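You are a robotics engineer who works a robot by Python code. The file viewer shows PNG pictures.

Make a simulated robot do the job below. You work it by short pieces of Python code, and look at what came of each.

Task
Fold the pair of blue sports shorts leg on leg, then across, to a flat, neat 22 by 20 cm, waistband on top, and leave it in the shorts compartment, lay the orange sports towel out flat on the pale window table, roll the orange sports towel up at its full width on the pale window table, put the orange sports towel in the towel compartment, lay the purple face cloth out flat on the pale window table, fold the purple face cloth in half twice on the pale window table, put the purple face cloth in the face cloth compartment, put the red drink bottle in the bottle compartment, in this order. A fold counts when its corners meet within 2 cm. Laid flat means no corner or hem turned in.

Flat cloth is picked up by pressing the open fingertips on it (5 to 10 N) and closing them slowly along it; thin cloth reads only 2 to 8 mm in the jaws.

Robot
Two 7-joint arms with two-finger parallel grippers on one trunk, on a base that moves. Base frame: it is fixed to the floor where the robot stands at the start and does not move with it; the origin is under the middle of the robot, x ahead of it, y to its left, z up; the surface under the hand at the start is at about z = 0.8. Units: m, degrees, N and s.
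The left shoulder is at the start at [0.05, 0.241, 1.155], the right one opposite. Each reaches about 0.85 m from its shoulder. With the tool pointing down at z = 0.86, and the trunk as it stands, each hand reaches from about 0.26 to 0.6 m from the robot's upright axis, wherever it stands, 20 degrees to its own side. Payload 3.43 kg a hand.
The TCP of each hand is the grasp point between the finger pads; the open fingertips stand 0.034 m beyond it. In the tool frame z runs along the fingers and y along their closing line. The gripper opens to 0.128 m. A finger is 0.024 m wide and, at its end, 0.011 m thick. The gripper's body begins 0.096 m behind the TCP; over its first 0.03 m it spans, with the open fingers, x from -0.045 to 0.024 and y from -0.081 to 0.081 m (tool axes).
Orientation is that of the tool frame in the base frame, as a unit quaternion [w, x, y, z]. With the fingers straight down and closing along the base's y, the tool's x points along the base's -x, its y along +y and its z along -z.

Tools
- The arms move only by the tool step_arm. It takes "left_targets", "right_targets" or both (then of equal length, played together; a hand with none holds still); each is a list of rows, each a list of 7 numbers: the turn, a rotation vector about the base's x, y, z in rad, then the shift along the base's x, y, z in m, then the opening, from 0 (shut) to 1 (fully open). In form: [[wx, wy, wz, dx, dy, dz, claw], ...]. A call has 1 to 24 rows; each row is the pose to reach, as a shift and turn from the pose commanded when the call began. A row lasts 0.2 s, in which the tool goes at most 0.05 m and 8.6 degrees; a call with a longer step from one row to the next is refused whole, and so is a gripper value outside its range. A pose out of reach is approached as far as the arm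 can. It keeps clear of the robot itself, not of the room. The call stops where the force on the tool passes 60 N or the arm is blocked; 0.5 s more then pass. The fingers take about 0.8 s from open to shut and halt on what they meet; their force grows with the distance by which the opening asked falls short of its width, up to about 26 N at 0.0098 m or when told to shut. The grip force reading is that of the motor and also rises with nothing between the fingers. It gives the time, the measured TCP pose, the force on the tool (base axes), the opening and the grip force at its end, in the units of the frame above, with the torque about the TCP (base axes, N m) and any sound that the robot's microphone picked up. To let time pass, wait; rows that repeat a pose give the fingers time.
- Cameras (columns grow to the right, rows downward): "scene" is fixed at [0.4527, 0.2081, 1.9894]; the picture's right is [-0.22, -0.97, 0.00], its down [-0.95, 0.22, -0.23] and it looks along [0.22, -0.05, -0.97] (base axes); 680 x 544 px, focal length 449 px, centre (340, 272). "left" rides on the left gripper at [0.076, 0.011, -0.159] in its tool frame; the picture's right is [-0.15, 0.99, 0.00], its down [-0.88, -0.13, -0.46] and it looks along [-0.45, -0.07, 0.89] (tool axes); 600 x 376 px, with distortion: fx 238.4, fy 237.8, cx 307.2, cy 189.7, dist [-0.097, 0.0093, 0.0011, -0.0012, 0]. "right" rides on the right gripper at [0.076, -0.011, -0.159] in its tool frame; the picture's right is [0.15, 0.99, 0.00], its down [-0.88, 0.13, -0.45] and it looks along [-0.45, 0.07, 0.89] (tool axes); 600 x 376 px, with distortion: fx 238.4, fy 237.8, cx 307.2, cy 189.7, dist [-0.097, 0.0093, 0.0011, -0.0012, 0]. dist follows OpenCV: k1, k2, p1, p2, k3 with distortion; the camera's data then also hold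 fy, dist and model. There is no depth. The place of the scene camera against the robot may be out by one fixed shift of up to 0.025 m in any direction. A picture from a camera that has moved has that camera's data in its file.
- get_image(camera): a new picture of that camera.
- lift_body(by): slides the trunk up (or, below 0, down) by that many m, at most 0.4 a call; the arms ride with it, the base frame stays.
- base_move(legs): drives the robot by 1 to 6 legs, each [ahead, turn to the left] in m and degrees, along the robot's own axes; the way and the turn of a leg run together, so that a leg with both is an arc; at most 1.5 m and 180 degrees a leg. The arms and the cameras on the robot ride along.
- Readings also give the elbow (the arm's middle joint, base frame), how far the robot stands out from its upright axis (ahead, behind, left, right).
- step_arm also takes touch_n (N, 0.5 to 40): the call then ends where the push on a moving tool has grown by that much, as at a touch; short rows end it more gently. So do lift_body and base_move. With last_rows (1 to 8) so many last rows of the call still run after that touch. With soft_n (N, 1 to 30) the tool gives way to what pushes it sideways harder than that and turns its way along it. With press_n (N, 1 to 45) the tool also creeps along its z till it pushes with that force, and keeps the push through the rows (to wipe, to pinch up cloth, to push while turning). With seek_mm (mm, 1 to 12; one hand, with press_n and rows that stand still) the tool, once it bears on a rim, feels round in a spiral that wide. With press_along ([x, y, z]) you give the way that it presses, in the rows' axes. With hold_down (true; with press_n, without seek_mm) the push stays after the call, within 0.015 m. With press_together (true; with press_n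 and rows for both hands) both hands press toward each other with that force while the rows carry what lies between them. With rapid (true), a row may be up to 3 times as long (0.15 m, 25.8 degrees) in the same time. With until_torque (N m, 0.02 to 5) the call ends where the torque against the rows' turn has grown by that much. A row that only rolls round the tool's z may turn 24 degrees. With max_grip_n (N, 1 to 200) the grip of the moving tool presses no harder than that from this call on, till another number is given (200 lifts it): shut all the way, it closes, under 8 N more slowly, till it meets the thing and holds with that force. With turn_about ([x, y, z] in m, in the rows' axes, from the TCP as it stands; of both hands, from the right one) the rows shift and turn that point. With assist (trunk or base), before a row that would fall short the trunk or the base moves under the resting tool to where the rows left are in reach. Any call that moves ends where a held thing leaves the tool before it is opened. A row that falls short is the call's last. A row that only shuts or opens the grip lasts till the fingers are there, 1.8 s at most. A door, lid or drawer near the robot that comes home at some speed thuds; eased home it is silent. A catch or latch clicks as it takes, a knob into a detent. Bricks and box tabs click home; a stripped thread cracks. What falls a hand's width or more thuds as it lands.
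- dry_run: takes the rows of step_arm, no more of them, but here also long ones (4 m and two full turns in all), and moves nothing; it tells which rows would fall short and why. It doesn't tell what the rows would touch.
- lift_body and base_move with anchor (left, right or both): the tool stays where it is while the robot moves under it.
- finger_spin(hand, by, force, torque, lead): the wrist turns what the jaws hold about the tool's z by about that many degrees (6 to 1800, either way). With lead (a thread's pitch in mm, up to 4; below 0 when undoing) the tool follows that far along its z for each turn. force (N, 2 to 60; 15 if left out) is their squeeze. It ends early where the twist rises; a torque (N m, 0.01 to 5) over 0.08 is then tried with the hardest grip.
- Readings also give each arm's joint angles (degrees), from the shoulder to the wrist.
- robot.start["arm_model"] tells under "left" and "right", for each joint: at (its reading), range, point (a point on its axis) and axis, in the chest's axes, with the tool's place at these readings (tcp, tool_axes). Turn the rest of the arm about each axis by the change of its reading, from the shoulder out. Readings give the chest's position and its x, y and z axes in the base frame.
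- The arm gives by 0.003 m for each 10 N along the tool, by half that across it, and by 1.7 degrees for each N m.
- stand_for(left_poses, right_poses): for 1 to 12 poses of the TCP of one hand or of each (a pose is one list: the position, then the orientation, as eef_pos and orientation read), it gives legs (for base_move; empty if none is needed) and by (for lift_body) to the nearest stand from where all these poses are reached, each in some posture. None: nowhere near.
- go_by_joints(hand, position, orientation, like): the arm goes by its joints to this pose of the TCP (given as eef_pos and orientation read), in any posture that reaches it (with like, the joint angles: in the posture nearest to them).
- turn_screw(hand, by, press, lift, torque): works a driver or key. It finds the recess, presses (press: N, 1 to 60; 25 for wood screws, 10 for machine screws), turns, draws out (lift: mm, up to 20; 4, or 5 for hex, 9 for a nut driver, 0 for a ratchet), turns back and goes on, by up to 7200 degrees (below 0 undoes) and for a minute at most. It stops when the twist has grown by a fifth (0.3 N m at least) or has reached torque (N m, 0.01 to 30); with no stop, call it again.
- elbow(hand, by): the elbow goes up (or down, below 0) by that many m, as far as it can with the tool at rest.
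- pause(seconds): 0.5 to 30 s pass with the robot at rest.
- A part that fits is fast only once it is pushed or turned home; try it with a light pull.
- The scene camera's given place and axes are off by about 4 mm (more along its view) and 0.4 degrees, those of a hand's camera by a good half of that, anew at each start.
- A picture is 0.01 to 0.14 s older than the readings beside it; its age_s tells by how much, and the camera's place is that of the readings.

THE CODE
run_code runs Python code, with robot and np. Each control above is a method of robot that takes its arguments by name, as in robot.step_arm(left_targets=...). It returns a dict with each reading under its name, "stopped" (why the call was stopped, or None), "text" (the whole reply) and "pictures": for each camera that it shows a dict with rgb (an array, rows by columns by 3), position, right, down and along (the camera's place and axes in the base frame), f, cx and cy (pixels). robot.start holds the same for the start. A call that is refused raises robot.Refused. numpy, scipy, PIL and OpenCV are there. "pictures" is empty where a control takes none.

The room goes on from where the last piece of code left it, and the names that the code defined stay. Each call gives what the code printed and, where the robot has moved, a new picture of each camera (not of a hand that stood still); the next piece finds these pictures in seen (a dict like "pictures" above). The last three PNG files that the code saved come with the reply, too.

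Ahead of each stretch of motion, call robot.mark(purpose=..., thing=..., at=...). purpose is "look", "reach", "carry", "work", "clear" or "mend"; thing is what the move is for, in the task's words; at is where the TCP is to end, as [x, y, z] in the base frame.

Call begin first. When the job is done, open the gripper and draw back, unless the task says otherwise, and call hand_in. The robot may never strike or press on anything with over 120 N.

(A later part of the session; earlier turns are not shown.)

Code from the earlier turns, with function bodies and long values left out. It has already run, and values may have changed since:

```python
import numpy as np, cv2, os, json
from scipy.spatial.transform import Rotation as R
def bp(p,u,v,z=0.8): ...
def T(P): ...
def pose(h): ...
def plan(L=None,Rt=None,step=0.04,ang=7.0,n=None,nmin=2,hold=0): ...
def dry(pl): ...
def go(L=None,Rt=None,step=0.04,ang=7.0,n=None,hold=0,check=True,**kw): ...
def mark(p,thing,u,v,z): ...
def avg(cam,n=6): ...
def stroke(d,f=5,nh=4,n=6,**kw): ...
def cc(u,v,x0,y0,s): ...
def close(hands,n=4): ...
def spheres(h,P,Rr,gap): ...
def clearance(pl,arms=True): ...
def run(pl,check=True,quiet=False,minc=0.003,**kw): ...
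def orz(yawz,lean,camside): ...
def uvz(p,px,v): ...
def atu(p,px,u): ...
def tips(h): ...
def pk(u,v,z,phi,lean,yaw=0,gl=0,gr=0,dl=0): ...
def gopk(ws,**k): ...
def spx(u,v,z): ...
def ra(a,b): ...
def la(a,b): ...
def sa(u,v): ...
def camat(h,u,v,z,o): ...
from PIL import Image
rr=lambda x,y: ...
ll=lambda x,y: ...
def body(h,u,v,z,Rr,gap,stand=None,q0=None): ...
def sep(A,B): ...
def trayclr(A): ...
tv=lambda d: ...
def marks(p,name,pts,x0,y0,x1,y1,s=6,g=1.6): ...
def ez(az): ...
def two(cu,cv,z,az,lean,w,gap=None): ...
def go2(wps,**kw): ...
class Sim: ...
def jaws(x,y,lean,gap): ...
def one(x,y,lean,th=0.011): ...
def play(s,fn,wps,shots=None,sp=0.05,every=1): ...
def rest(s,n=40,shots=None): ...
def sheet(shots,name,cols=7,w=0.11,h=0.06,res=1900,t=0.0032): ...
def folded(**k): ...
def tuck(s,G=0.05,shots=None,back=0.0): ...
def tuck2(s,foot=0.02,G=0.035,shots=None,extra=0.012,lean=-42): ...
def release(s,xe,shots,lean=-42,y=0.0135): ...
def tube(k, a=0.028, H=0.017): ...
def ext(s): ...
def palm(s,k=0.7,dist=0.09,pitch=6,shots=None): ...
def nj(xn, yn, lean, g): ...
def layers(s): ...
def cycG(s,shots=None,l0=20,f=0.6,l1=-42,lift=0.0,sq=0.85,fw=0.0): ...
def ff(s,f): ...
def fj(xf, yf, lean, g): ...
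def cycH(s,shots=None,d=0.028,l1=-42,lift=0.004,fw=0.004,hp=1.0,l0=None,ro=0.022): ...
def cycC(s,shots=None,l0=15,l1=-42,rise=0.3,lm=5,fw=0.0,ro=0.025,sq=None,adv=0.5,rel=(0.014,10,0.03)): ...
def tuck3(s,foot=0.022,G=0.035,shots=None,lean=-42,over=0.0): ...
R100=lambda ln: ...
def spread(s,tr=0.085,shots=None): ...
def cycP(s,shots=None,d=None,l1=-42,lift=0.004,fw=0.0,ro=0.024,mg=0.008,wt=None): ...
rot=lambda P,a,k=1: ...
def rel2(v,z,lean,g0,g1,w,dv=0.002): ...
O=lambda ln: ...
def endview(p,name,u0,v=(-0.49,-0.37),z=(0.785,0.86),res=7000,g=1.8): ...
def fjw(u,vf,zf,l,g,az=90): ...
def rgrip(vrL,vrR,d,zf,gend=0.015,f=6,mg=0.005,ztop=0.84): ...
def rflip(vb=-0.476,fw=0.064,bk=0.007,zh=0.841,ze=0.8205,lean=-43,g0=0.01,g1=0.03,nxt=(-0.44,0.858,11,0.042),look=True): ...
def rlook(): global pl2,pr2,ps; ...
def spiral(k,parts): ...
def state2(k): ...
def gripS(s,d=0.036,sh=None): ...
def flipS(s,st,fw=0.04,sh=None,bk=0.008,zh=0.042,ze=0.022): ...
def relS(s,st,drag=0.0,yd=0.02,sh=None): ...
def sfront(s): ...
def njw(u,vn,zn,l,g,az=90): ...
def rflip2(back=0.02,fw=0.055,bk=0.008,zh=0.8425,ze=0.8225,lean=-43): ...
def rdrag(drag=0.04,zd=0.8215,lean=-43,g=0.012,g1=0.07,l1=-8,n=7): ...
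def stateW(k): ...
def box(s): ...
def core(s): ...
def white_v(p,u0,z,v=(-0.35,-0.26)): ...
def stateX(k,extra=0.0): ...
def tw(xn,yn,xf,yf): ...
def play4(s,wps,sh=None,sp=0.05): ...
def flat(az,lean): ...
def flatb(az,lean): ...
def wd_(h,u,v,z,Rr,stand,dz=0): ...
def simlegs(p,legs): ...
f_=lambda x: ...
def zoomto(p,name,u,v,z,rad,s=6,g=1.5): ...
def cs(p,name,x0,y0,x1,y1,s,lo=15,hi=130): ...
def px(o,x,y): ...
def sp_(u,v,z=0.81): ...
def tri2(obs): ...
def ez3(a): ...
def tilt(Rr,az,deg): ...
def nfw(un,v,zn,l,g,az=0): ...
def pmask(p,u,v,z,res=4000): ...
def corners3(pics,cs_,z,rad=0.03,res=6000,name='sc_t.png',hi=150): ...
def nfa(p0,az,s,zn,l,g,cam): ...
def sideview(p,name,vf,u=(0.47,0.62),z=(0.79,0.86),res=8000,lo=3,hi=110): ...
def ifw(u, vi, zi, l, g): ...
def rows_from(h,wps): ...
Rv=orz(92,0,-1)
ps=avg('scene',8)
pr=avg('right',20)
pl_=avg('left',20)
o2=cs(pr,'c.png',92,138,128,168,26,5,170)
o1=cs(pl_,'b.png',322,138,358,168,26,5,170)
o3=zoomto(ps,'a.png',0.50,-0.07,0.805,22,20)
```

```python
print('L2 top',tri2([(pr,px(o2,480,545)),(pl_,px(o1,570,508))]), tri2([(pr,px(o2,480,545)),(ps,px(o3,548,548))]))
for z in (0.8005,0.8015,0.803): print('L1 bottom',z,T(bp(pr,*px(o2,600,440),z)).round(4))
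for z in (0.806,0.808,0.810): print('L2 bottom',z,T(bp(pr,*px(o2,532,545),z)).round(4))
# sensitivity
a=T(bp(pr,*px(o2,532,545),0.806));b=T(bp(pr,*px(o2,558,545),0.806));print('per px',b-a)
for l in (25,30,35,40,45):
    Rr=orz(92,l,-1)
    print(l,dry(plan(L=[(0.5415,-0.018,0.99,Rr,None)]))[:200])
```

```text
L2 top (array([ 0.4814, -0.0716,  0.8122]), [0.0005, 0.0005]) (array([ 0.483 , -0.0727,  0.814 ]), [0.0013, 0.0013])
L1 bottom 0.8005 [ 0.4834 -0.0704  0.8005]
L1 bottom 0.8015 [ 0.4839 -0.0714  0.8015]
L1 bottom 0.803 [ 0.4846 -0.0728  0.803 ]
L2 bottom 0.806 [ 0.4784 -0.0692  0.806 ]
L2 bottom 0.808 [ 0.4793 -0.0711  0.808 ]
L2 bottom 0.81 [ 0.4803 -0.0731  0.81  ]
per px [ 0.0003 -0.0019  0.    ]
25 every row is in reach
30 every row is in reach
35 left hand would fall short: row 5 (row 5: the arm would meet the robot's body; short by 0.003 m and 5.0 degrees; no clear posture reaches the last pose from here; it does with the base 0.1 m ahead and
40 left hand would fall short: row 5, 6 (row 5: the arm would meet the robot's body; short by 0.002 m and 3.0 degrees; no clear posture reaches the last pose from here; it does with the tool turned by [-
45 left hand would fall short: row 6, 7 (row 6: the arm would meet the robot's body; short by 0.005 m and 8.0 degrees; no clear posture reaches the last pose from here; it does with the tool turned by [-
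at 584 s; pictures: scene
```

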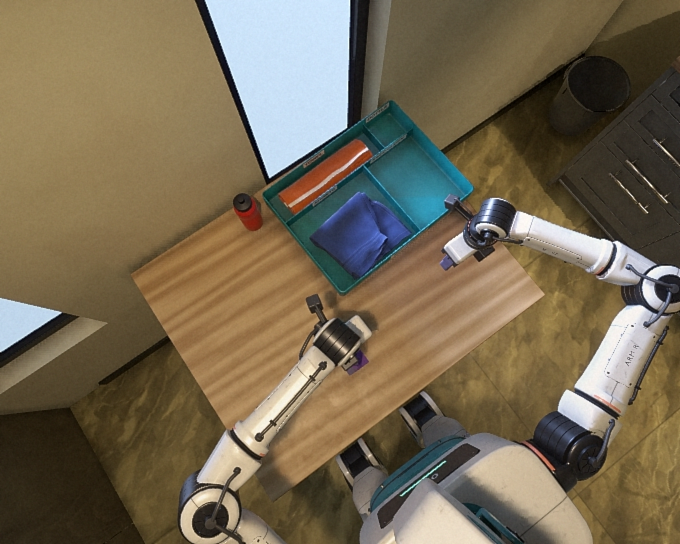

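```python
R50=orz(92,50,-1)
pl=plan(L=[(0.5405,0.054,0.986,R50,None)],step=0.015,ang=6)
print(dry(pl)[:300],clearance(pl))
mark('mend','purple face cloth',0.5405,0.054,0.986)
r=run(pl)
pl_=avg('left',12);pr=avg('right',12);ps=avg('scene',12)
Image.fromarray(pl_['rgb']).resize((1200,752),Image.LANCZOS).save('b.png')
o2=cs(pr,'c.png',0,30,140,190,7,5,140)
o3=zoomto(ps,'a.png',0.54,0.03,0.805,50,10)
```

```text
left hand would fall short: row 9 (row 9: the arm would meet the robot's body; short by 0.006 m and 5.0 degrees; no clear posture reaches the last pose from here; it does with the tool turned by [4.0, -9.0, -11.0] degrees about the base axes; with assist the robot looks for a place from which the ro (0.094, 8, (27, 12))
NOT RUN: left hand would fall short: row 9 (row 9: the arm would meet the robot's body; short by 0.006 m and 5.0 degrees; no clear posture reaches the last pose from here; it does with the tool turned by [4.0, -9.0, -11.0] degrees about the base axes; with assist the robot looks for a place from which the rows are in reach)
at 584 s; pictures: scene, b.png, c.png, a.png
```

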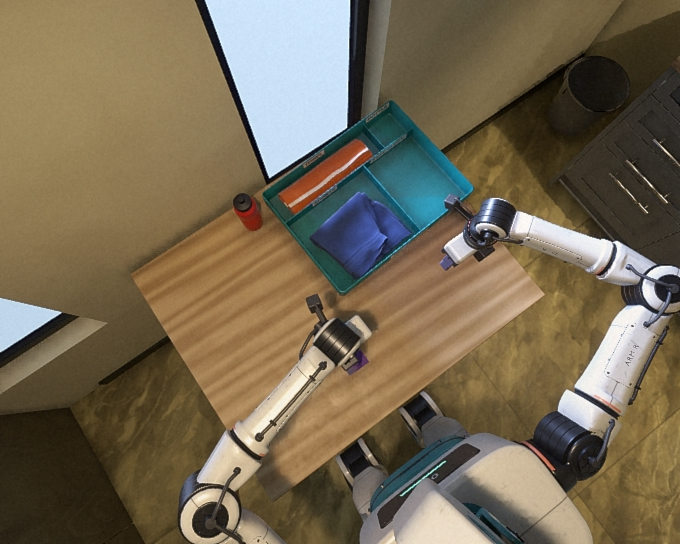

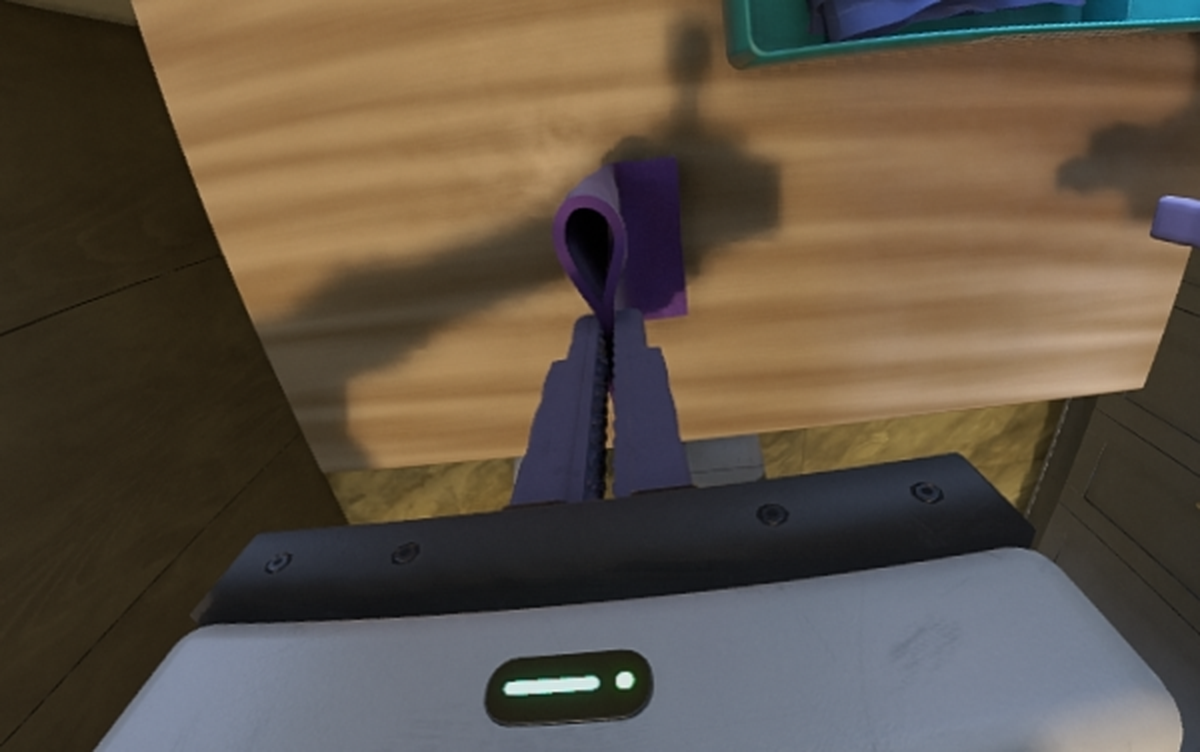

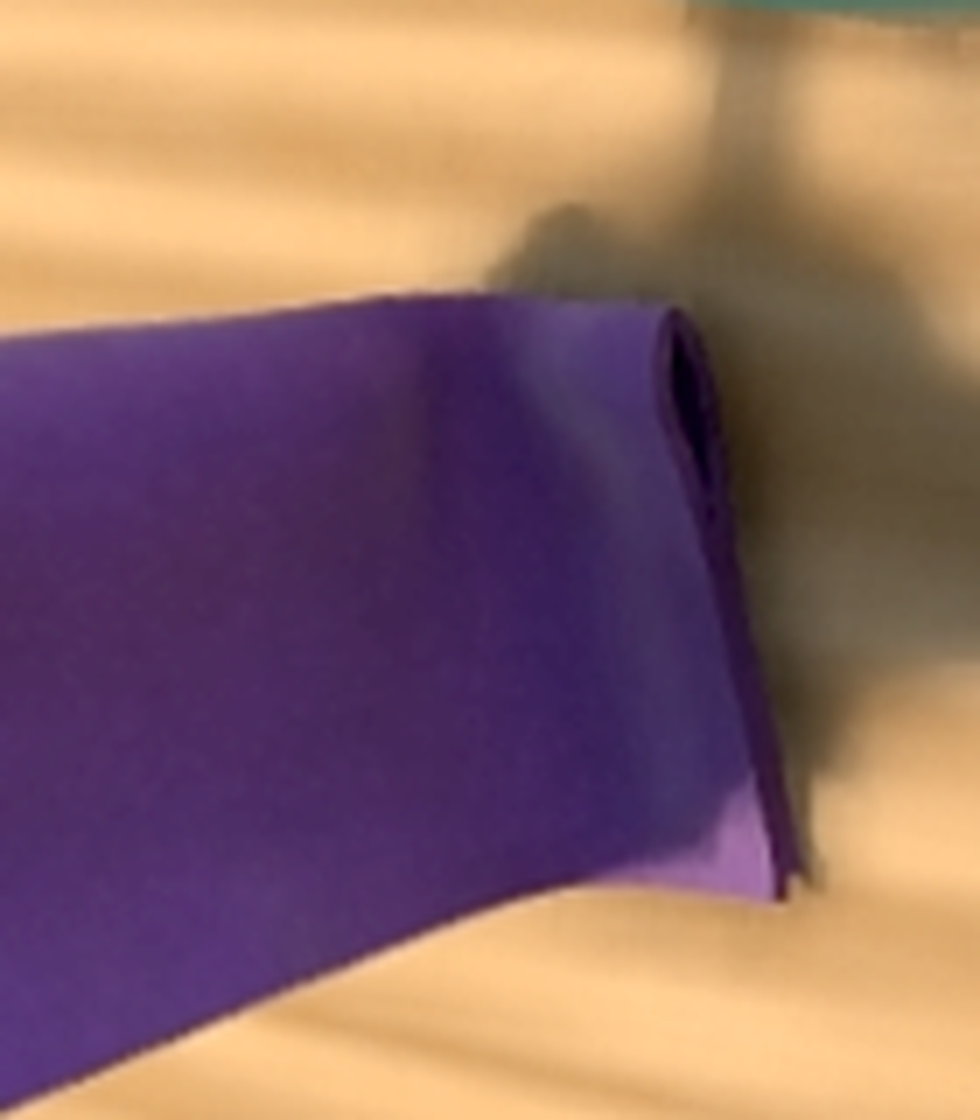

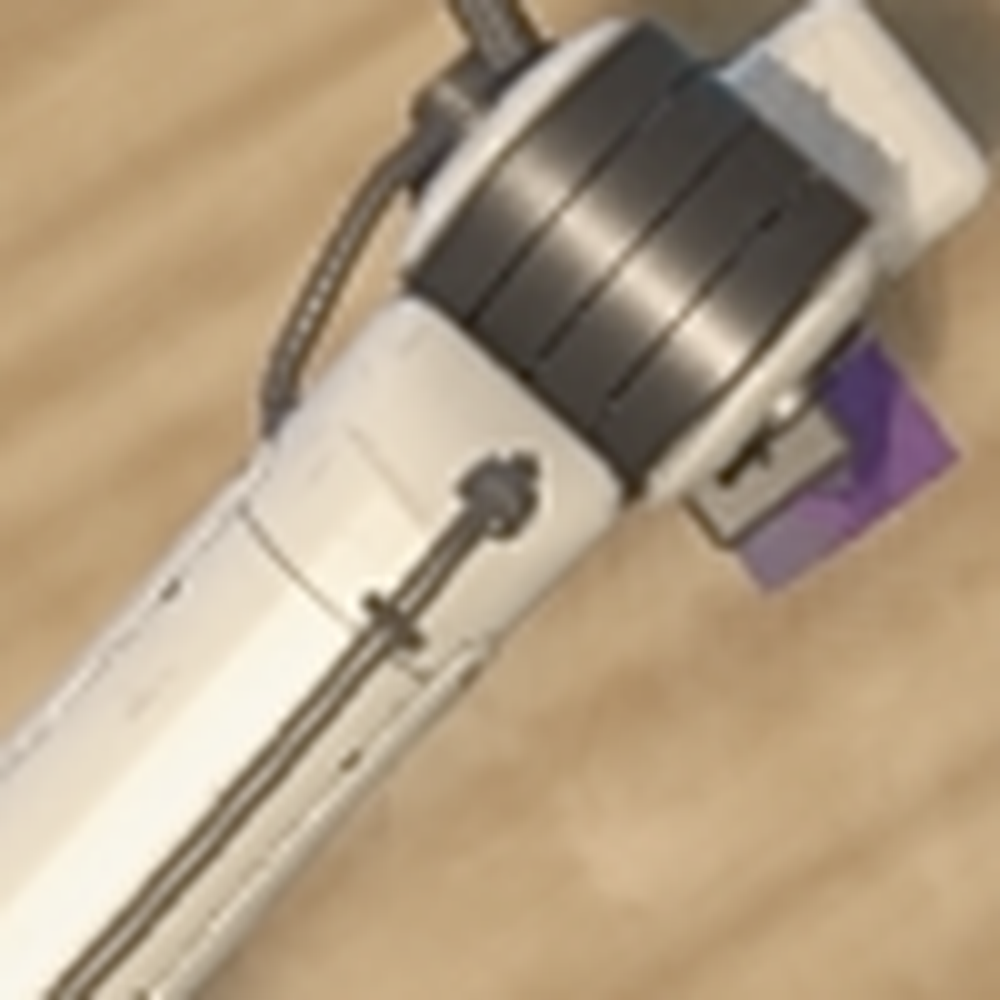

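```python
for v in (0.04,0.06,0.08,0.10):
    for l in (40,45,50,55,60):
        Rr=orz(92,l,-1)
        a=dry(plan(L=[(0.5405,v,0.986,Rr,None)]))
        b=dry(plan(L=[(0.5405,v,0.986,Rr,None),(0.5405,v+0.08,0.90,Rr,None),(0.5405,v-0.02,0.822,Rr,None)]))
        print(v,l,a[:60],'|',b[:90])
```

```text
0.04 40 every row is in reach | left hand would fall short: row 15 (row 15: the arm would meet the robot's body; short by 
0.04 45 every row is in reach | left hand would fall short: row 8, 16 (row 8: the arm would meet the robot's body; short b
0.04 50 left hand would fall short: row 7, 8 (row 7: the arm would m | left hand would fall short: row 8, 9, 15, 16 (row 8: the arm would meet the robot's body; 
0.04 55 left hand would fall short: row 7, 8 (row 7: the arm would m | left hand would fall short: row 8, 9, 10, 11, 16, 17 (row 8: the arm would meet the robot'
0.04 60 left hand would fall short: row 7, 8, 9 (row 7: the arm woul | left hand would fall short: row 7, 8, 9, 10, 11, 12, 13, 16, 17, 18 (row 7: the arm would 
0.06 40 every row is in reach | every row is in reach
0.06 45 every row is in reach | left hand would fall short: row 16 (row 16: the arm would meet the robot's body; short by 
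0.06 50 left hand would fall short: row 8 (row 8: the arm would meet | left hand would fall short: row 8, 9, 16 (row 8: the arm would meet the robot's body; shor
0.06 55 left hand would fall short: row 7, 8 (row 7: the arm would m | left hand would fall short: row 8, 9, 10, 16, 17 (row 8: the arm would meet the robot's bo
0.06 60 left hand would fall short: row 7, 8, 9 (row 7: the arm woul | left hand would fall short: row 8, 9, 10, 11, 12, 16, 17, 18 (row 8: the arm would meet th
0.08 40 every row is in reach | every row is in reach
0.08 45 every row is in reach | every row is in reach
0.08 50 every row is in reach | left hand would fall short: row 16 (row 16: the arm would meet the robot's body; short by 
0.08 55 left hand would fall short: row 8 (row 8: the arm would meet | left hand would fall short: row 9, 10, 17 (row 9: the arm would meet the robot's body; sho
0.08 60 left hand would fall short: row 8, 9 (row 8: the arm would m | left hand would fall short: row 8, 9, 10, 11, 12, 17, 18 (row 8: the arm would meet the ro
0.1 40 every row is in reach | every row is in reach
0.1 45 every row is in reach | every row is in reach
0.1 50 every row is in reach | left hand would fall short: row 16 (row 16: the arm would meet the robot's body; short by 
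0.1 55 every row is in reach | left hand would fall short: row 17 (row 17: the arm would meet the robot's body; short by 
0.1 60 left hand would fall short: row 9 (row 9: the arm would meet | left hand would fall short: row 9, 10, 11, 18 (row 9: the arm would meet the robot's body;
at 584 s; pictures: scene
```

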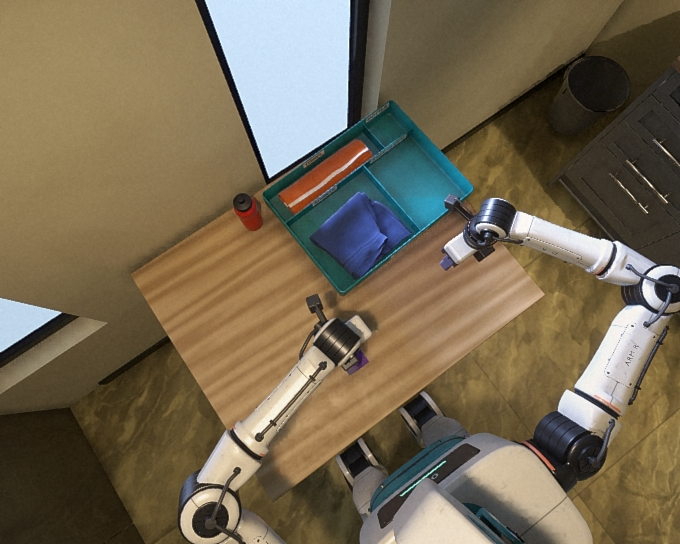

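```python
pl=plan(L=[(0.5405,0.082,0.987,R50,None)],step=0.015,ang=6)
mark('mend','purple face cloth',0.5405,0.082,0.987)
r=run(pl)
pl_=avg('left',12);pr=avg('right',12);ps=avg('scene',12)
Image.fromarray(pl_['rgb']).resize((1200,752),Image.LANCZOS).save('b.png')
o2=cs(pr,'c.png',0,30,140,190,7,5,140)
o3=zoomto(ps,'a.png',0.54,0.05,0.85,50,10)
```

```text
t=585.9 base [ 0.1214 -0.011 ] -0.4 chestz 1.1528
   left tip [0.5415 0.0824 0.9875] gap 0.0048 gf 26.1 F [-1.4 -0.5 -4.9] q [ 114  -14 -120   71  112 -116 -106]
   right tip [ 0.5599 -0.3746  0.9304] gap 0.0441 gf 0.1 F [0.6 0.6 0.4] q [ 118   67 -116  101  -77   86   31]
at 587 s; pictures: scene, left, b.png, c.png, a.png
```

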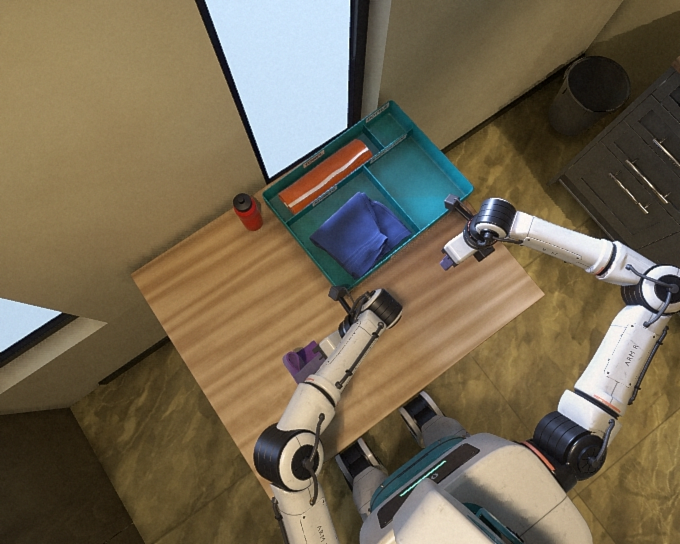

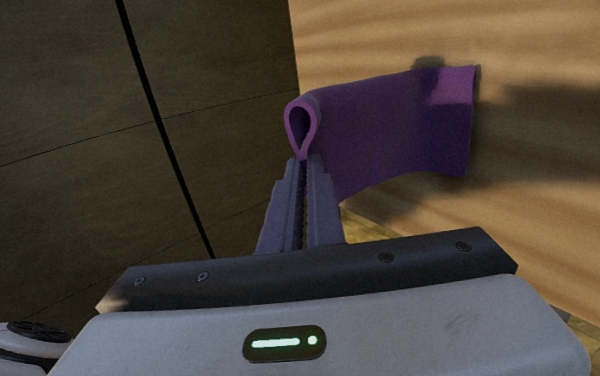

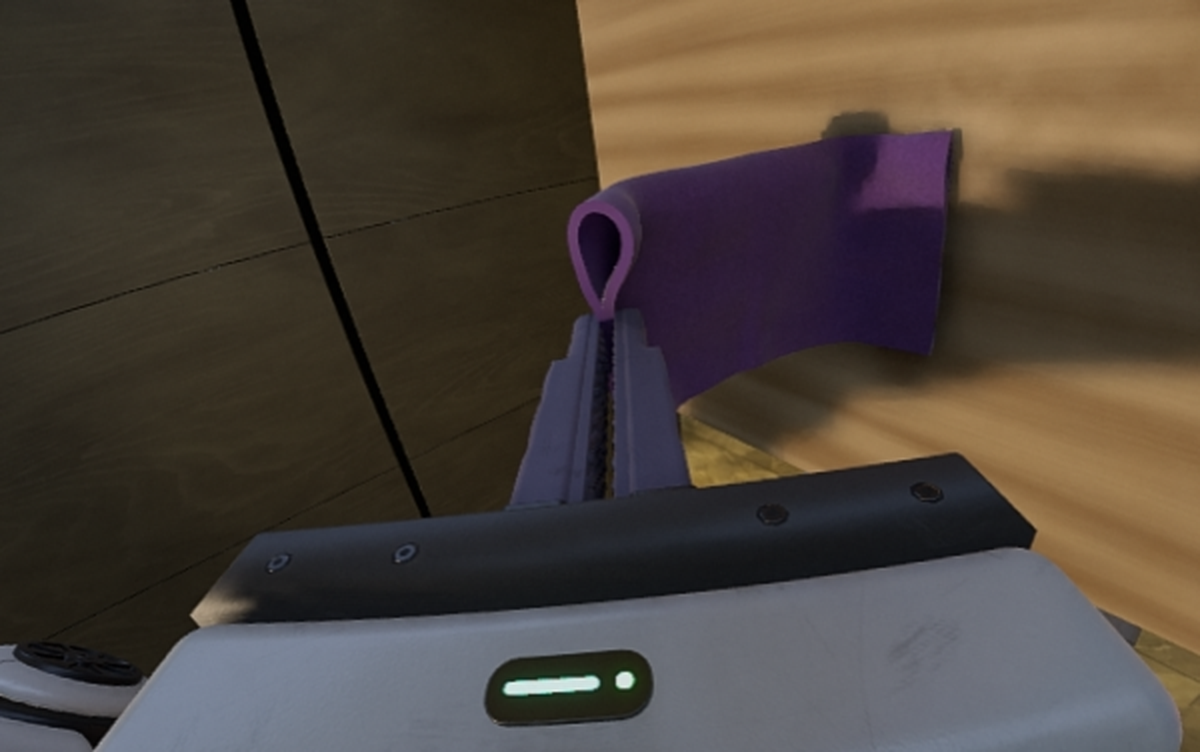

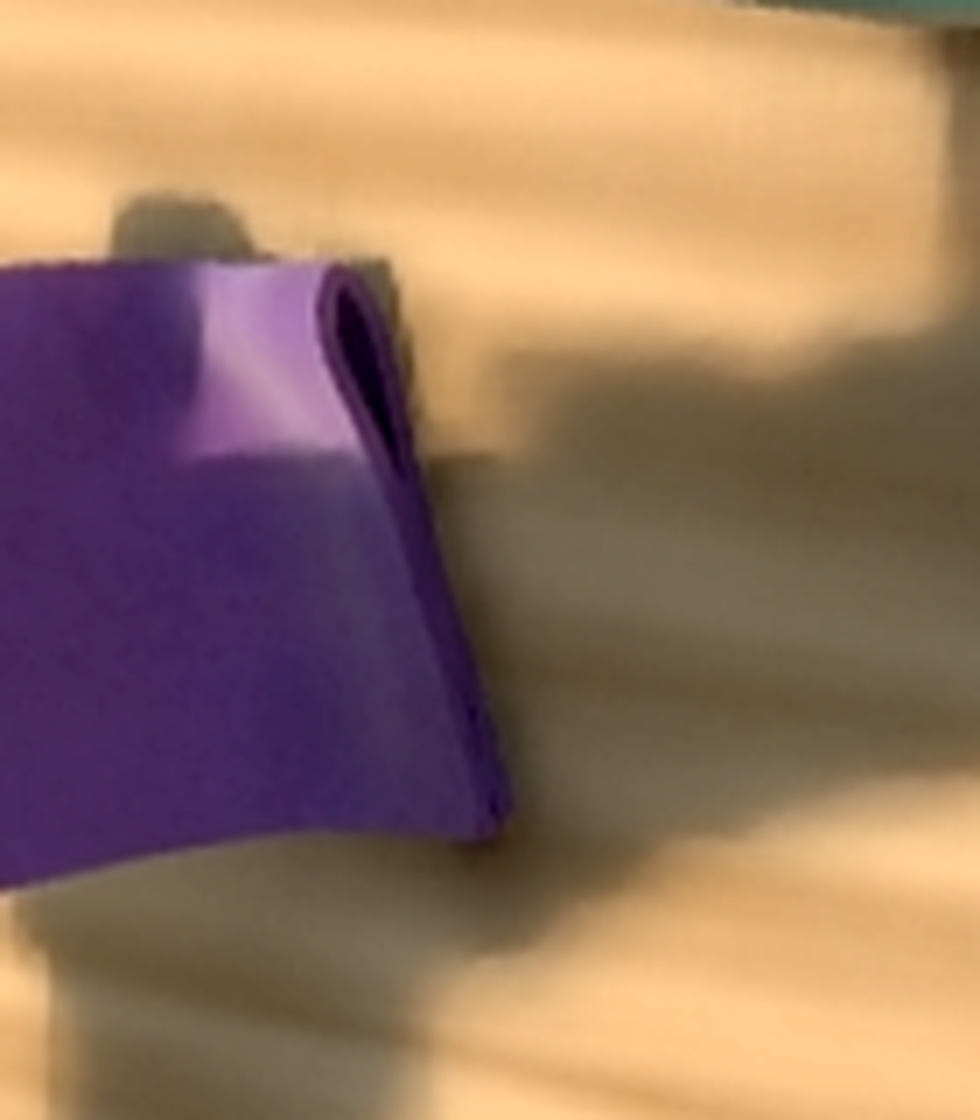

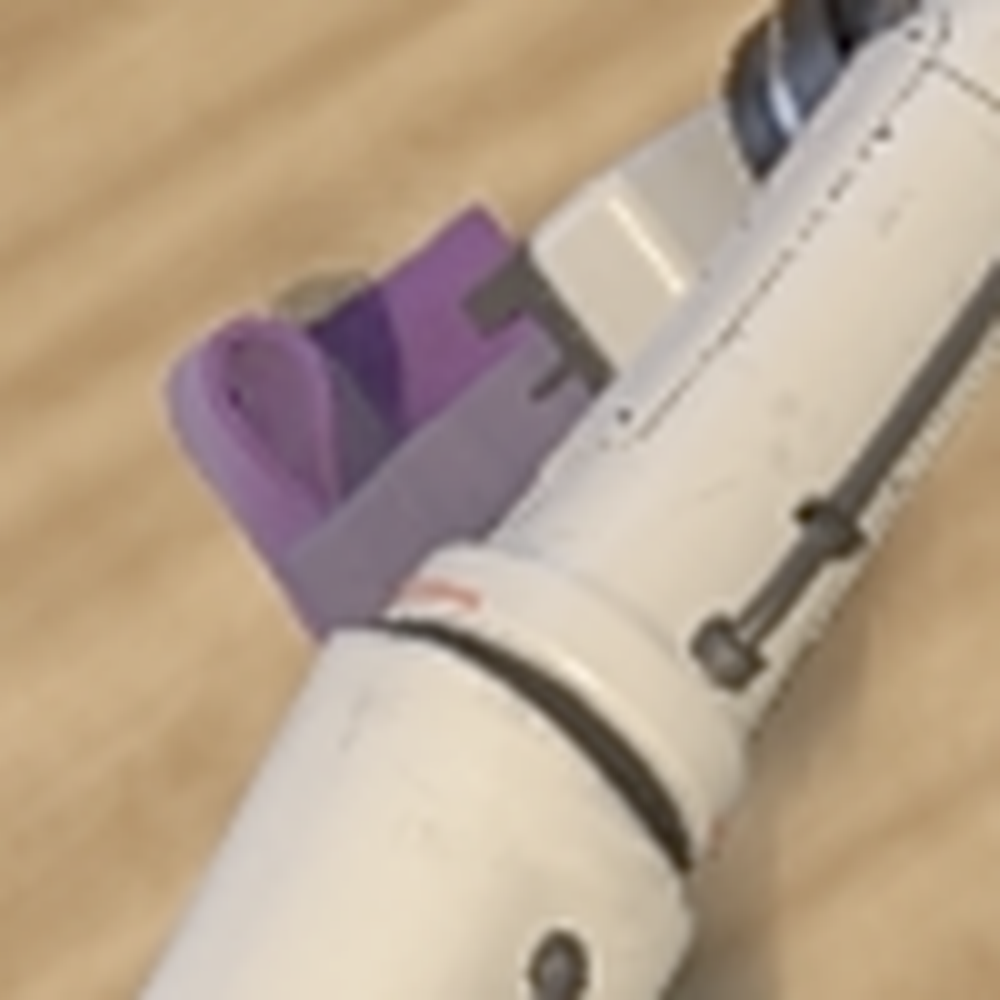

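```python
pr=avg('right',30);pl_=avg('left',30)
o2=cs(pr,'c.png',50,125,86,158,26,5,100)
o1=cs(pl_,'b.png',445,150,485,190,24,5,80)
o4=cs(pl_,'a.png',275,90,335,175,11,5,120)
```

```text
at 587 s; pictures: c.png, b.png, a.png
```

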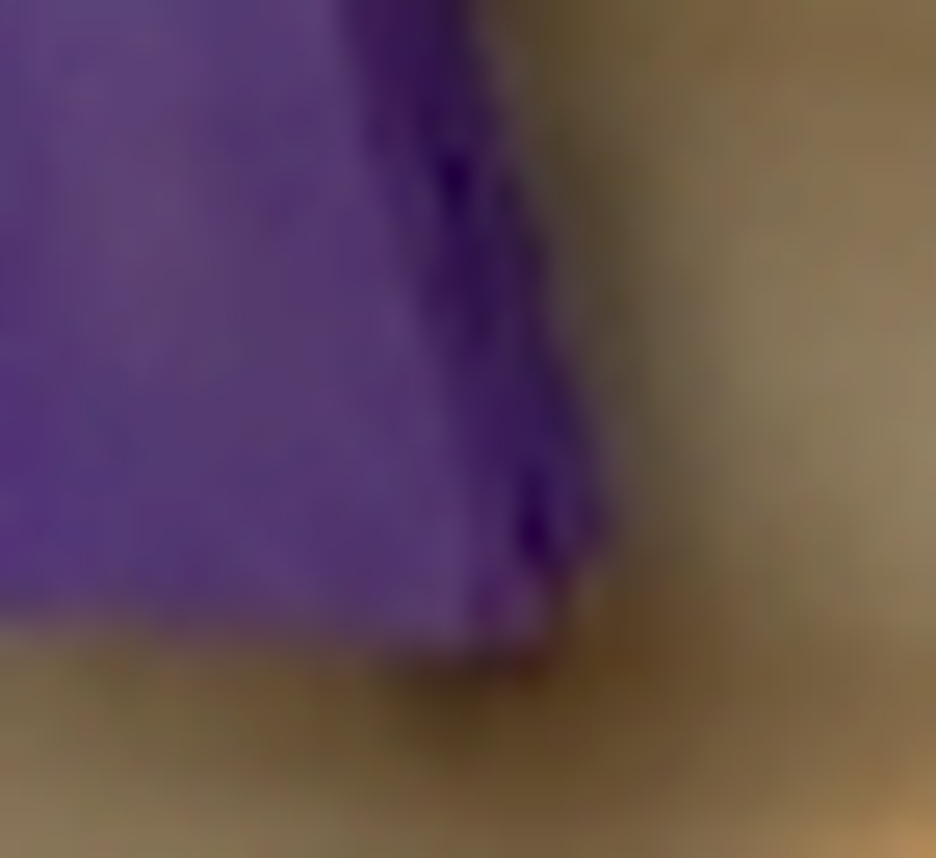

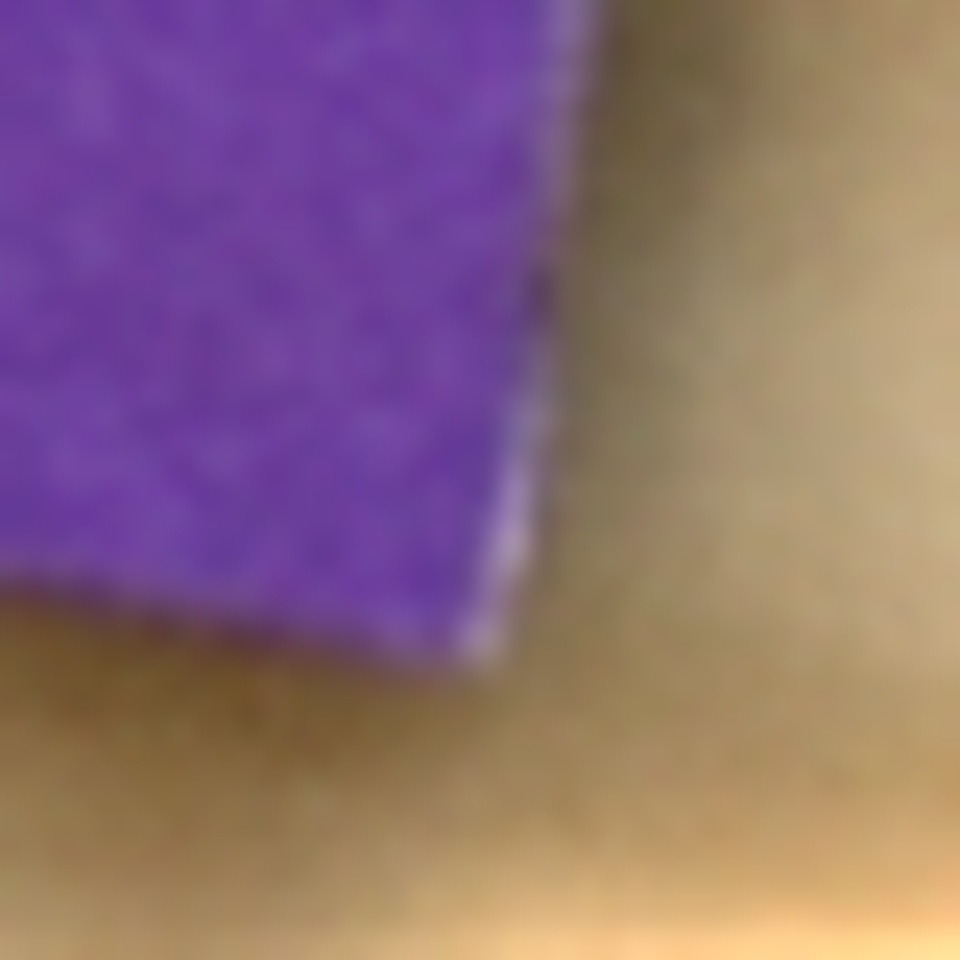

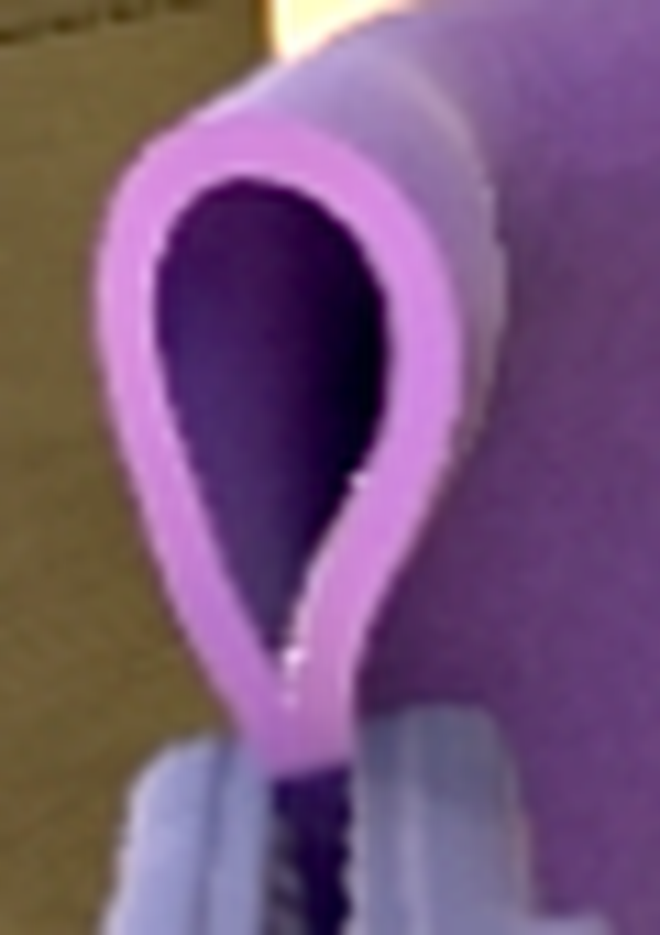

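```python
print('L2 top',tri2([(pr,px(o2,470,650)),(pl_,px(o1,462,668))]))
print('L2 bot',tri2([(pr,px(o2,545,660)),(pl_,px(o1,500,660))]))
for z in (0.8005,0.8015,0.803): print('L1 bottom',z,T(bp(pr,*px(o2,612,550),z)).round(4))
for z in (0.804,0.806,0.808,0.810): print('L2 bottom',z,T(bp(pr,*px(o2,545,660),z)).round(4))
print(T(np.array(pr['position'])),T(np.array(pl_['position'])))
im=sideview(pr,'c.png',lambda U:0.03+0*U,u=(0.46,0.63))
```

```text
L2 top (array([0.4865, 0.0047, 0.814 ]), [0.0002, 0.0002])
L2 bot (array([0.4848, 0.0043, 0.8094]), [0.0006, 0.0006])
L1 bottom 0.8005 [0.4881 0.0076 0.8005]
L1 bottom 0.8015 [0.4886 0.0064 0.8015]
L1 bottom 0.803 [0.4893 0.0046 0.803 ]
L2 bottom 0.804 [0.4816 0.0111 0.804 ]
L2 bottom 0.806 [0.4825 0.0087 0.806 ]
L2 bottom 0.808 [0.4835 0.0063 0.808 ]
L2 bottom 0.81 [0.4844 0.0039 0.81  ]
[ 0.6353 -0.3731  1.1238] [ 0.6239 -0.0701  1.1036]
at 587 s; pictures: c.png
```

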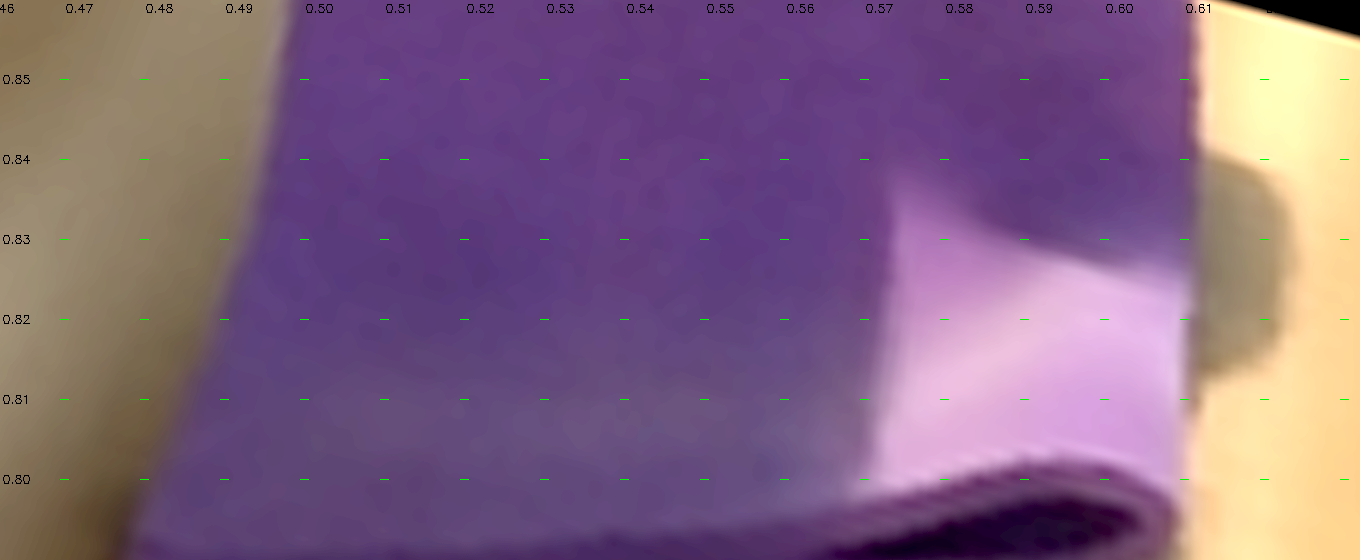

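```python
# depth of the edge in the pinch
P0,R0=pose('left');o=np.array(pl_['position']);x,y=px(o4,312,775);d=bp(pl_,x,y,0.8)-o
ot=R0.inv().apply(o-P0);dt=R0.inv().apply(d);k=(0.012-ot[0])/dt[0];print('edge in tool',ot+k*dt,'depth',0.034-(ot+k*dt)[2])
R48=orz(92,48,-1)
pl=plan(L=[(0.541,0.122,0.982,R50,None),(0.541,0.152,0.942,R50,None),(0.541,0.182,0.902,R48,None)],step=0.02,ang=6)
mark('mend','purple face cloth',0.541,0.182,0.902)
r=run(pl)
pl_=avg('left',12);pr=avg('right',12);ps=avg('scene',12)
Image.fromarray(pl_['rgb']).resize((1200,752),Image.LANCZOS).save('b.png')
o2=cs(pr,'c.png',0,30,140,190,7,5,140)
o3=zoomto(ps,'a.png',0.54,0.12,0.85,50,10)
```

```text
edge in tool [ 0.012  -0.0007  0.0226] depth 0.011374984748044575
NOT RUN: left hand would fall short: row 19, 20, 21, 22, 23, 24 (row 19: joint 3, 7 at its end (1 is at the shoulder); short by 0.004 m and 8.0 degrees; another posture of the arm reaches the last pose; with assist the robot looks for a place from which the rows are in reach)
at 587 s; pictures: scene, b.png, c.png, a.png
```

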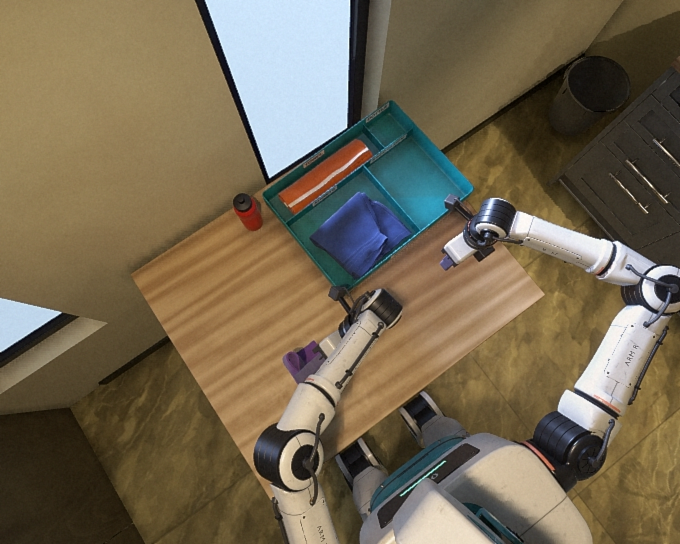

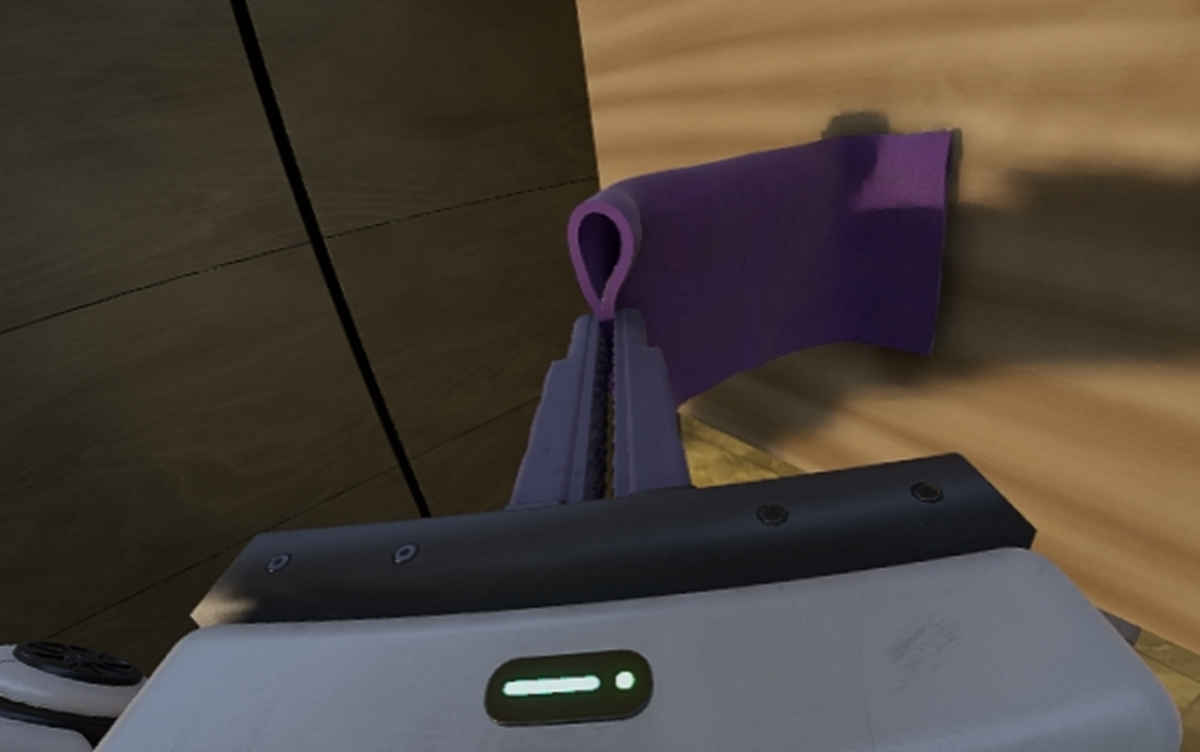

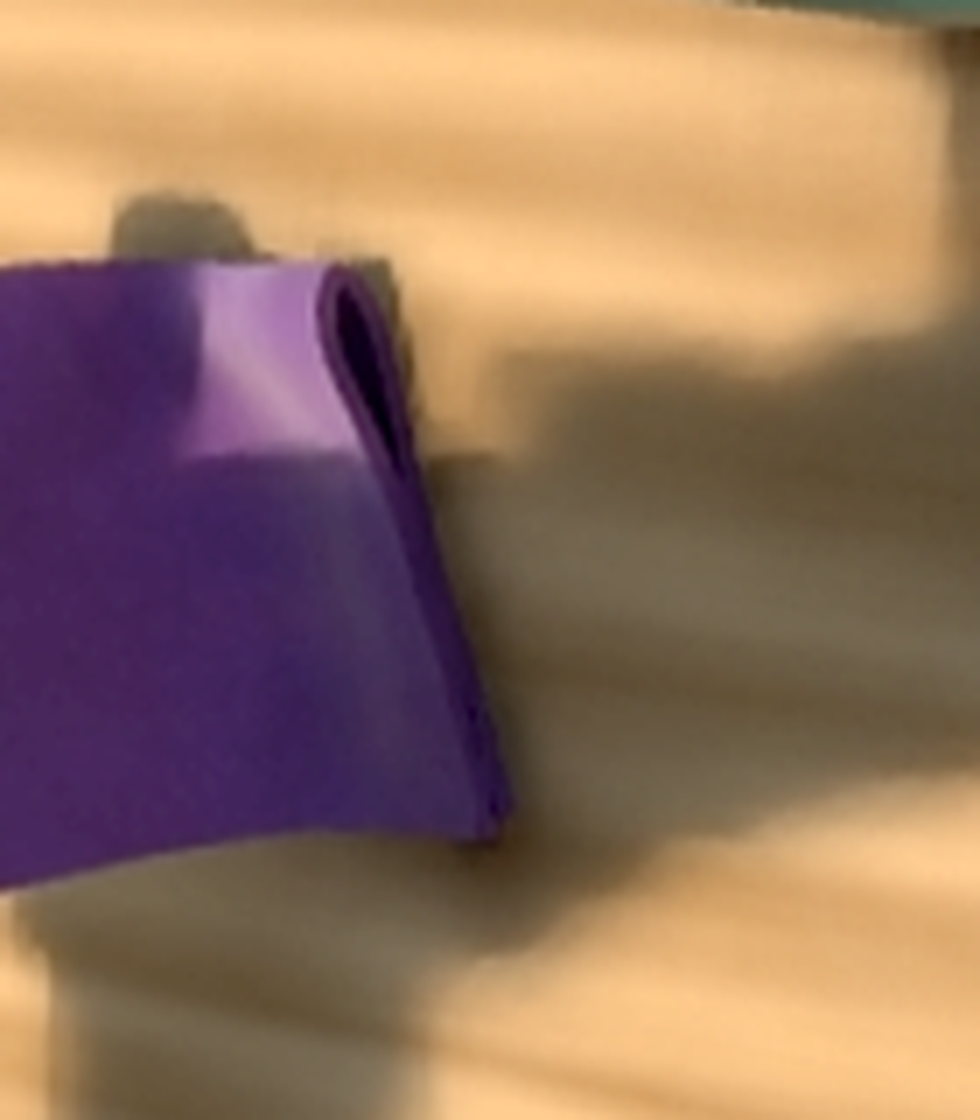

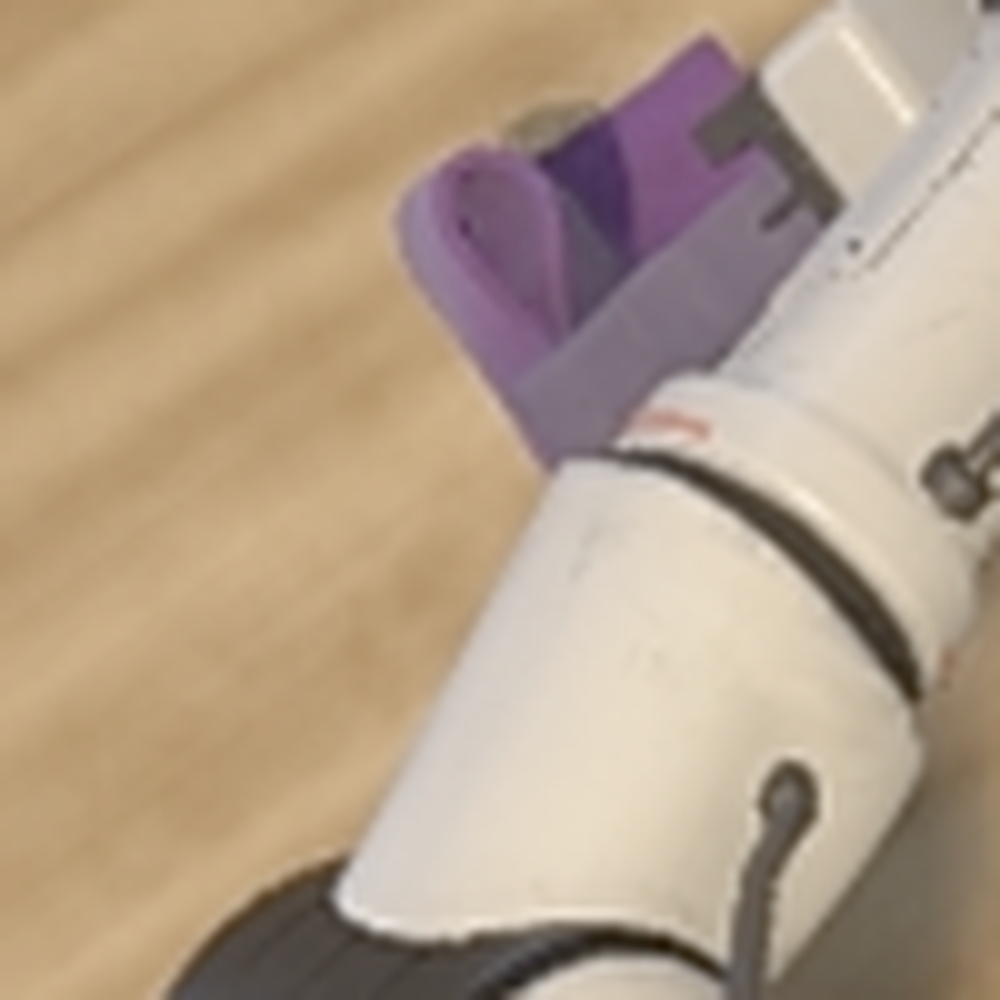

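```python
import types
names={}
for n,f in list(globals().items()):
    if isinstance(f,types.FunctionType):
        def allnames(c):
            s=set(c.co_names)
            for k_ in c.co_consts:
                if isinstance(k_,types.CodeType): s|=allnames(k_)
            return s
        for g_ in allnames(f.__code__):
            if g_ in globals() and not isinstance(globals()[g_],(types.FunctionType,types.ModuleType,type)): names.setdefault(g_,[]).append(n)
for k_,v_ in names.items(): print(k_,v_[:8])
```

```text
SOFF ['fixs']
EV ['setTH', 'W', 'T', 'ortho', 'ori', 'stroke', 'edgepinch', 'pk']
TH ['setTH', 'ori', 'virt', 'stat', 'legs_to', 'myik']
EU ['setTH', 'W', 'T', 'ortho', 'ori', 'stroke', 'edgepinch', 'tv']
AM ['fk', 'myik']
R0 ['ori', 'orib']
ST ['pose', 'basepose', 'upd', 'stat', 'myik', 'tips']
robot ['reach', 'txt', 'test', 'dry', 'mark', 'pinch', 'grip', 'avg']
CL ['mkpath', 'pinch', 'grip', 'stroke', 'edgepinch', 'close', 'clearance', '_run0']
x ['myik', 'play', 'rest', 'folded', 'tuck', 'tuck2', 'tube', 'ext']
P ['spx', 'ra', 'la']
sp ['sa']
CAM ['camat']
S ['camat']
pr ['rr']
pl_ ['ll']
c_ ['sheet', 'folded', 'ff', 'spiral', 'state2', 'stateW', 'stateX']
t ['folded', 'tube', 'ext', 'cycG', 'ff', 'cycH', 'cycC', 'cycP']
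N ['folded', 'tube', 'spiral', 'state2', 'stateW', 'core', 'stateX']
pv ['rot']
uR ['rgrip', 'rdrag']
uL ['rgrip', 'rdrag']
WD ['rflip', 'rflip2']
uc ['rflip', 'rflip2']
ps ['rlook', 'sp_', 'tri2']
pl2 ['rlook']
pr2 ['rlook']
b0 ['f_']
h0 ['f_']
at 587 s; pictures: none, as the robot has not moved
```

```python
R0=R.from_matrix(np.diag([-1.,1.,-1.]))
err=np.degrees((orz(92,50,-1)*R50.inv()).magnitude());print('check',err)
assert err<0.01
R48=orz(92,48,-1)
pl=plan(L=[(0.541,0.122,0.985,R50,None),(0.541,0.152,0.948,R50,None),(0.541,0.182,0.910,R48,None)],step=0.02,ang=6)
print(len(pl['left']))
mark('mend','purple face cloth',0.541,0.182,0.91)
r=run(pl)
pl_=avg('left',12);pr=avg('right',12);ps=avg('scene',12)
Image.fromarray(pl_['rgb']).resize((1200,752),Image.LANCZOS).save('b.png')
o2=cs(pr,'c.png',0,30,140,190,7,5,140)
o3=zoomto(ps,'a.png',0.54,0.12,0.85,50,10)
```

```text
check 0.0
7
t=588.4 base [ 0.1214 -0.011 ] -0.4 chestz 1.1538
   left tip [0.5403 0.1816 0.9093] gap 0.0048 gf 26.1 F [-1.2 -0.4 -2.3] q [ 113   -1 -130   90  108 -100 -102]
   right tip [ 0.5597 -0.3747  0.9303] gap 0.0441 gf 0.1 F [-0.1  0.2  0.2] q [ 118   67 -116  101  -77   86   31]
at 588 s; pictures: scene, left, b.png, c.png, a.png
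```

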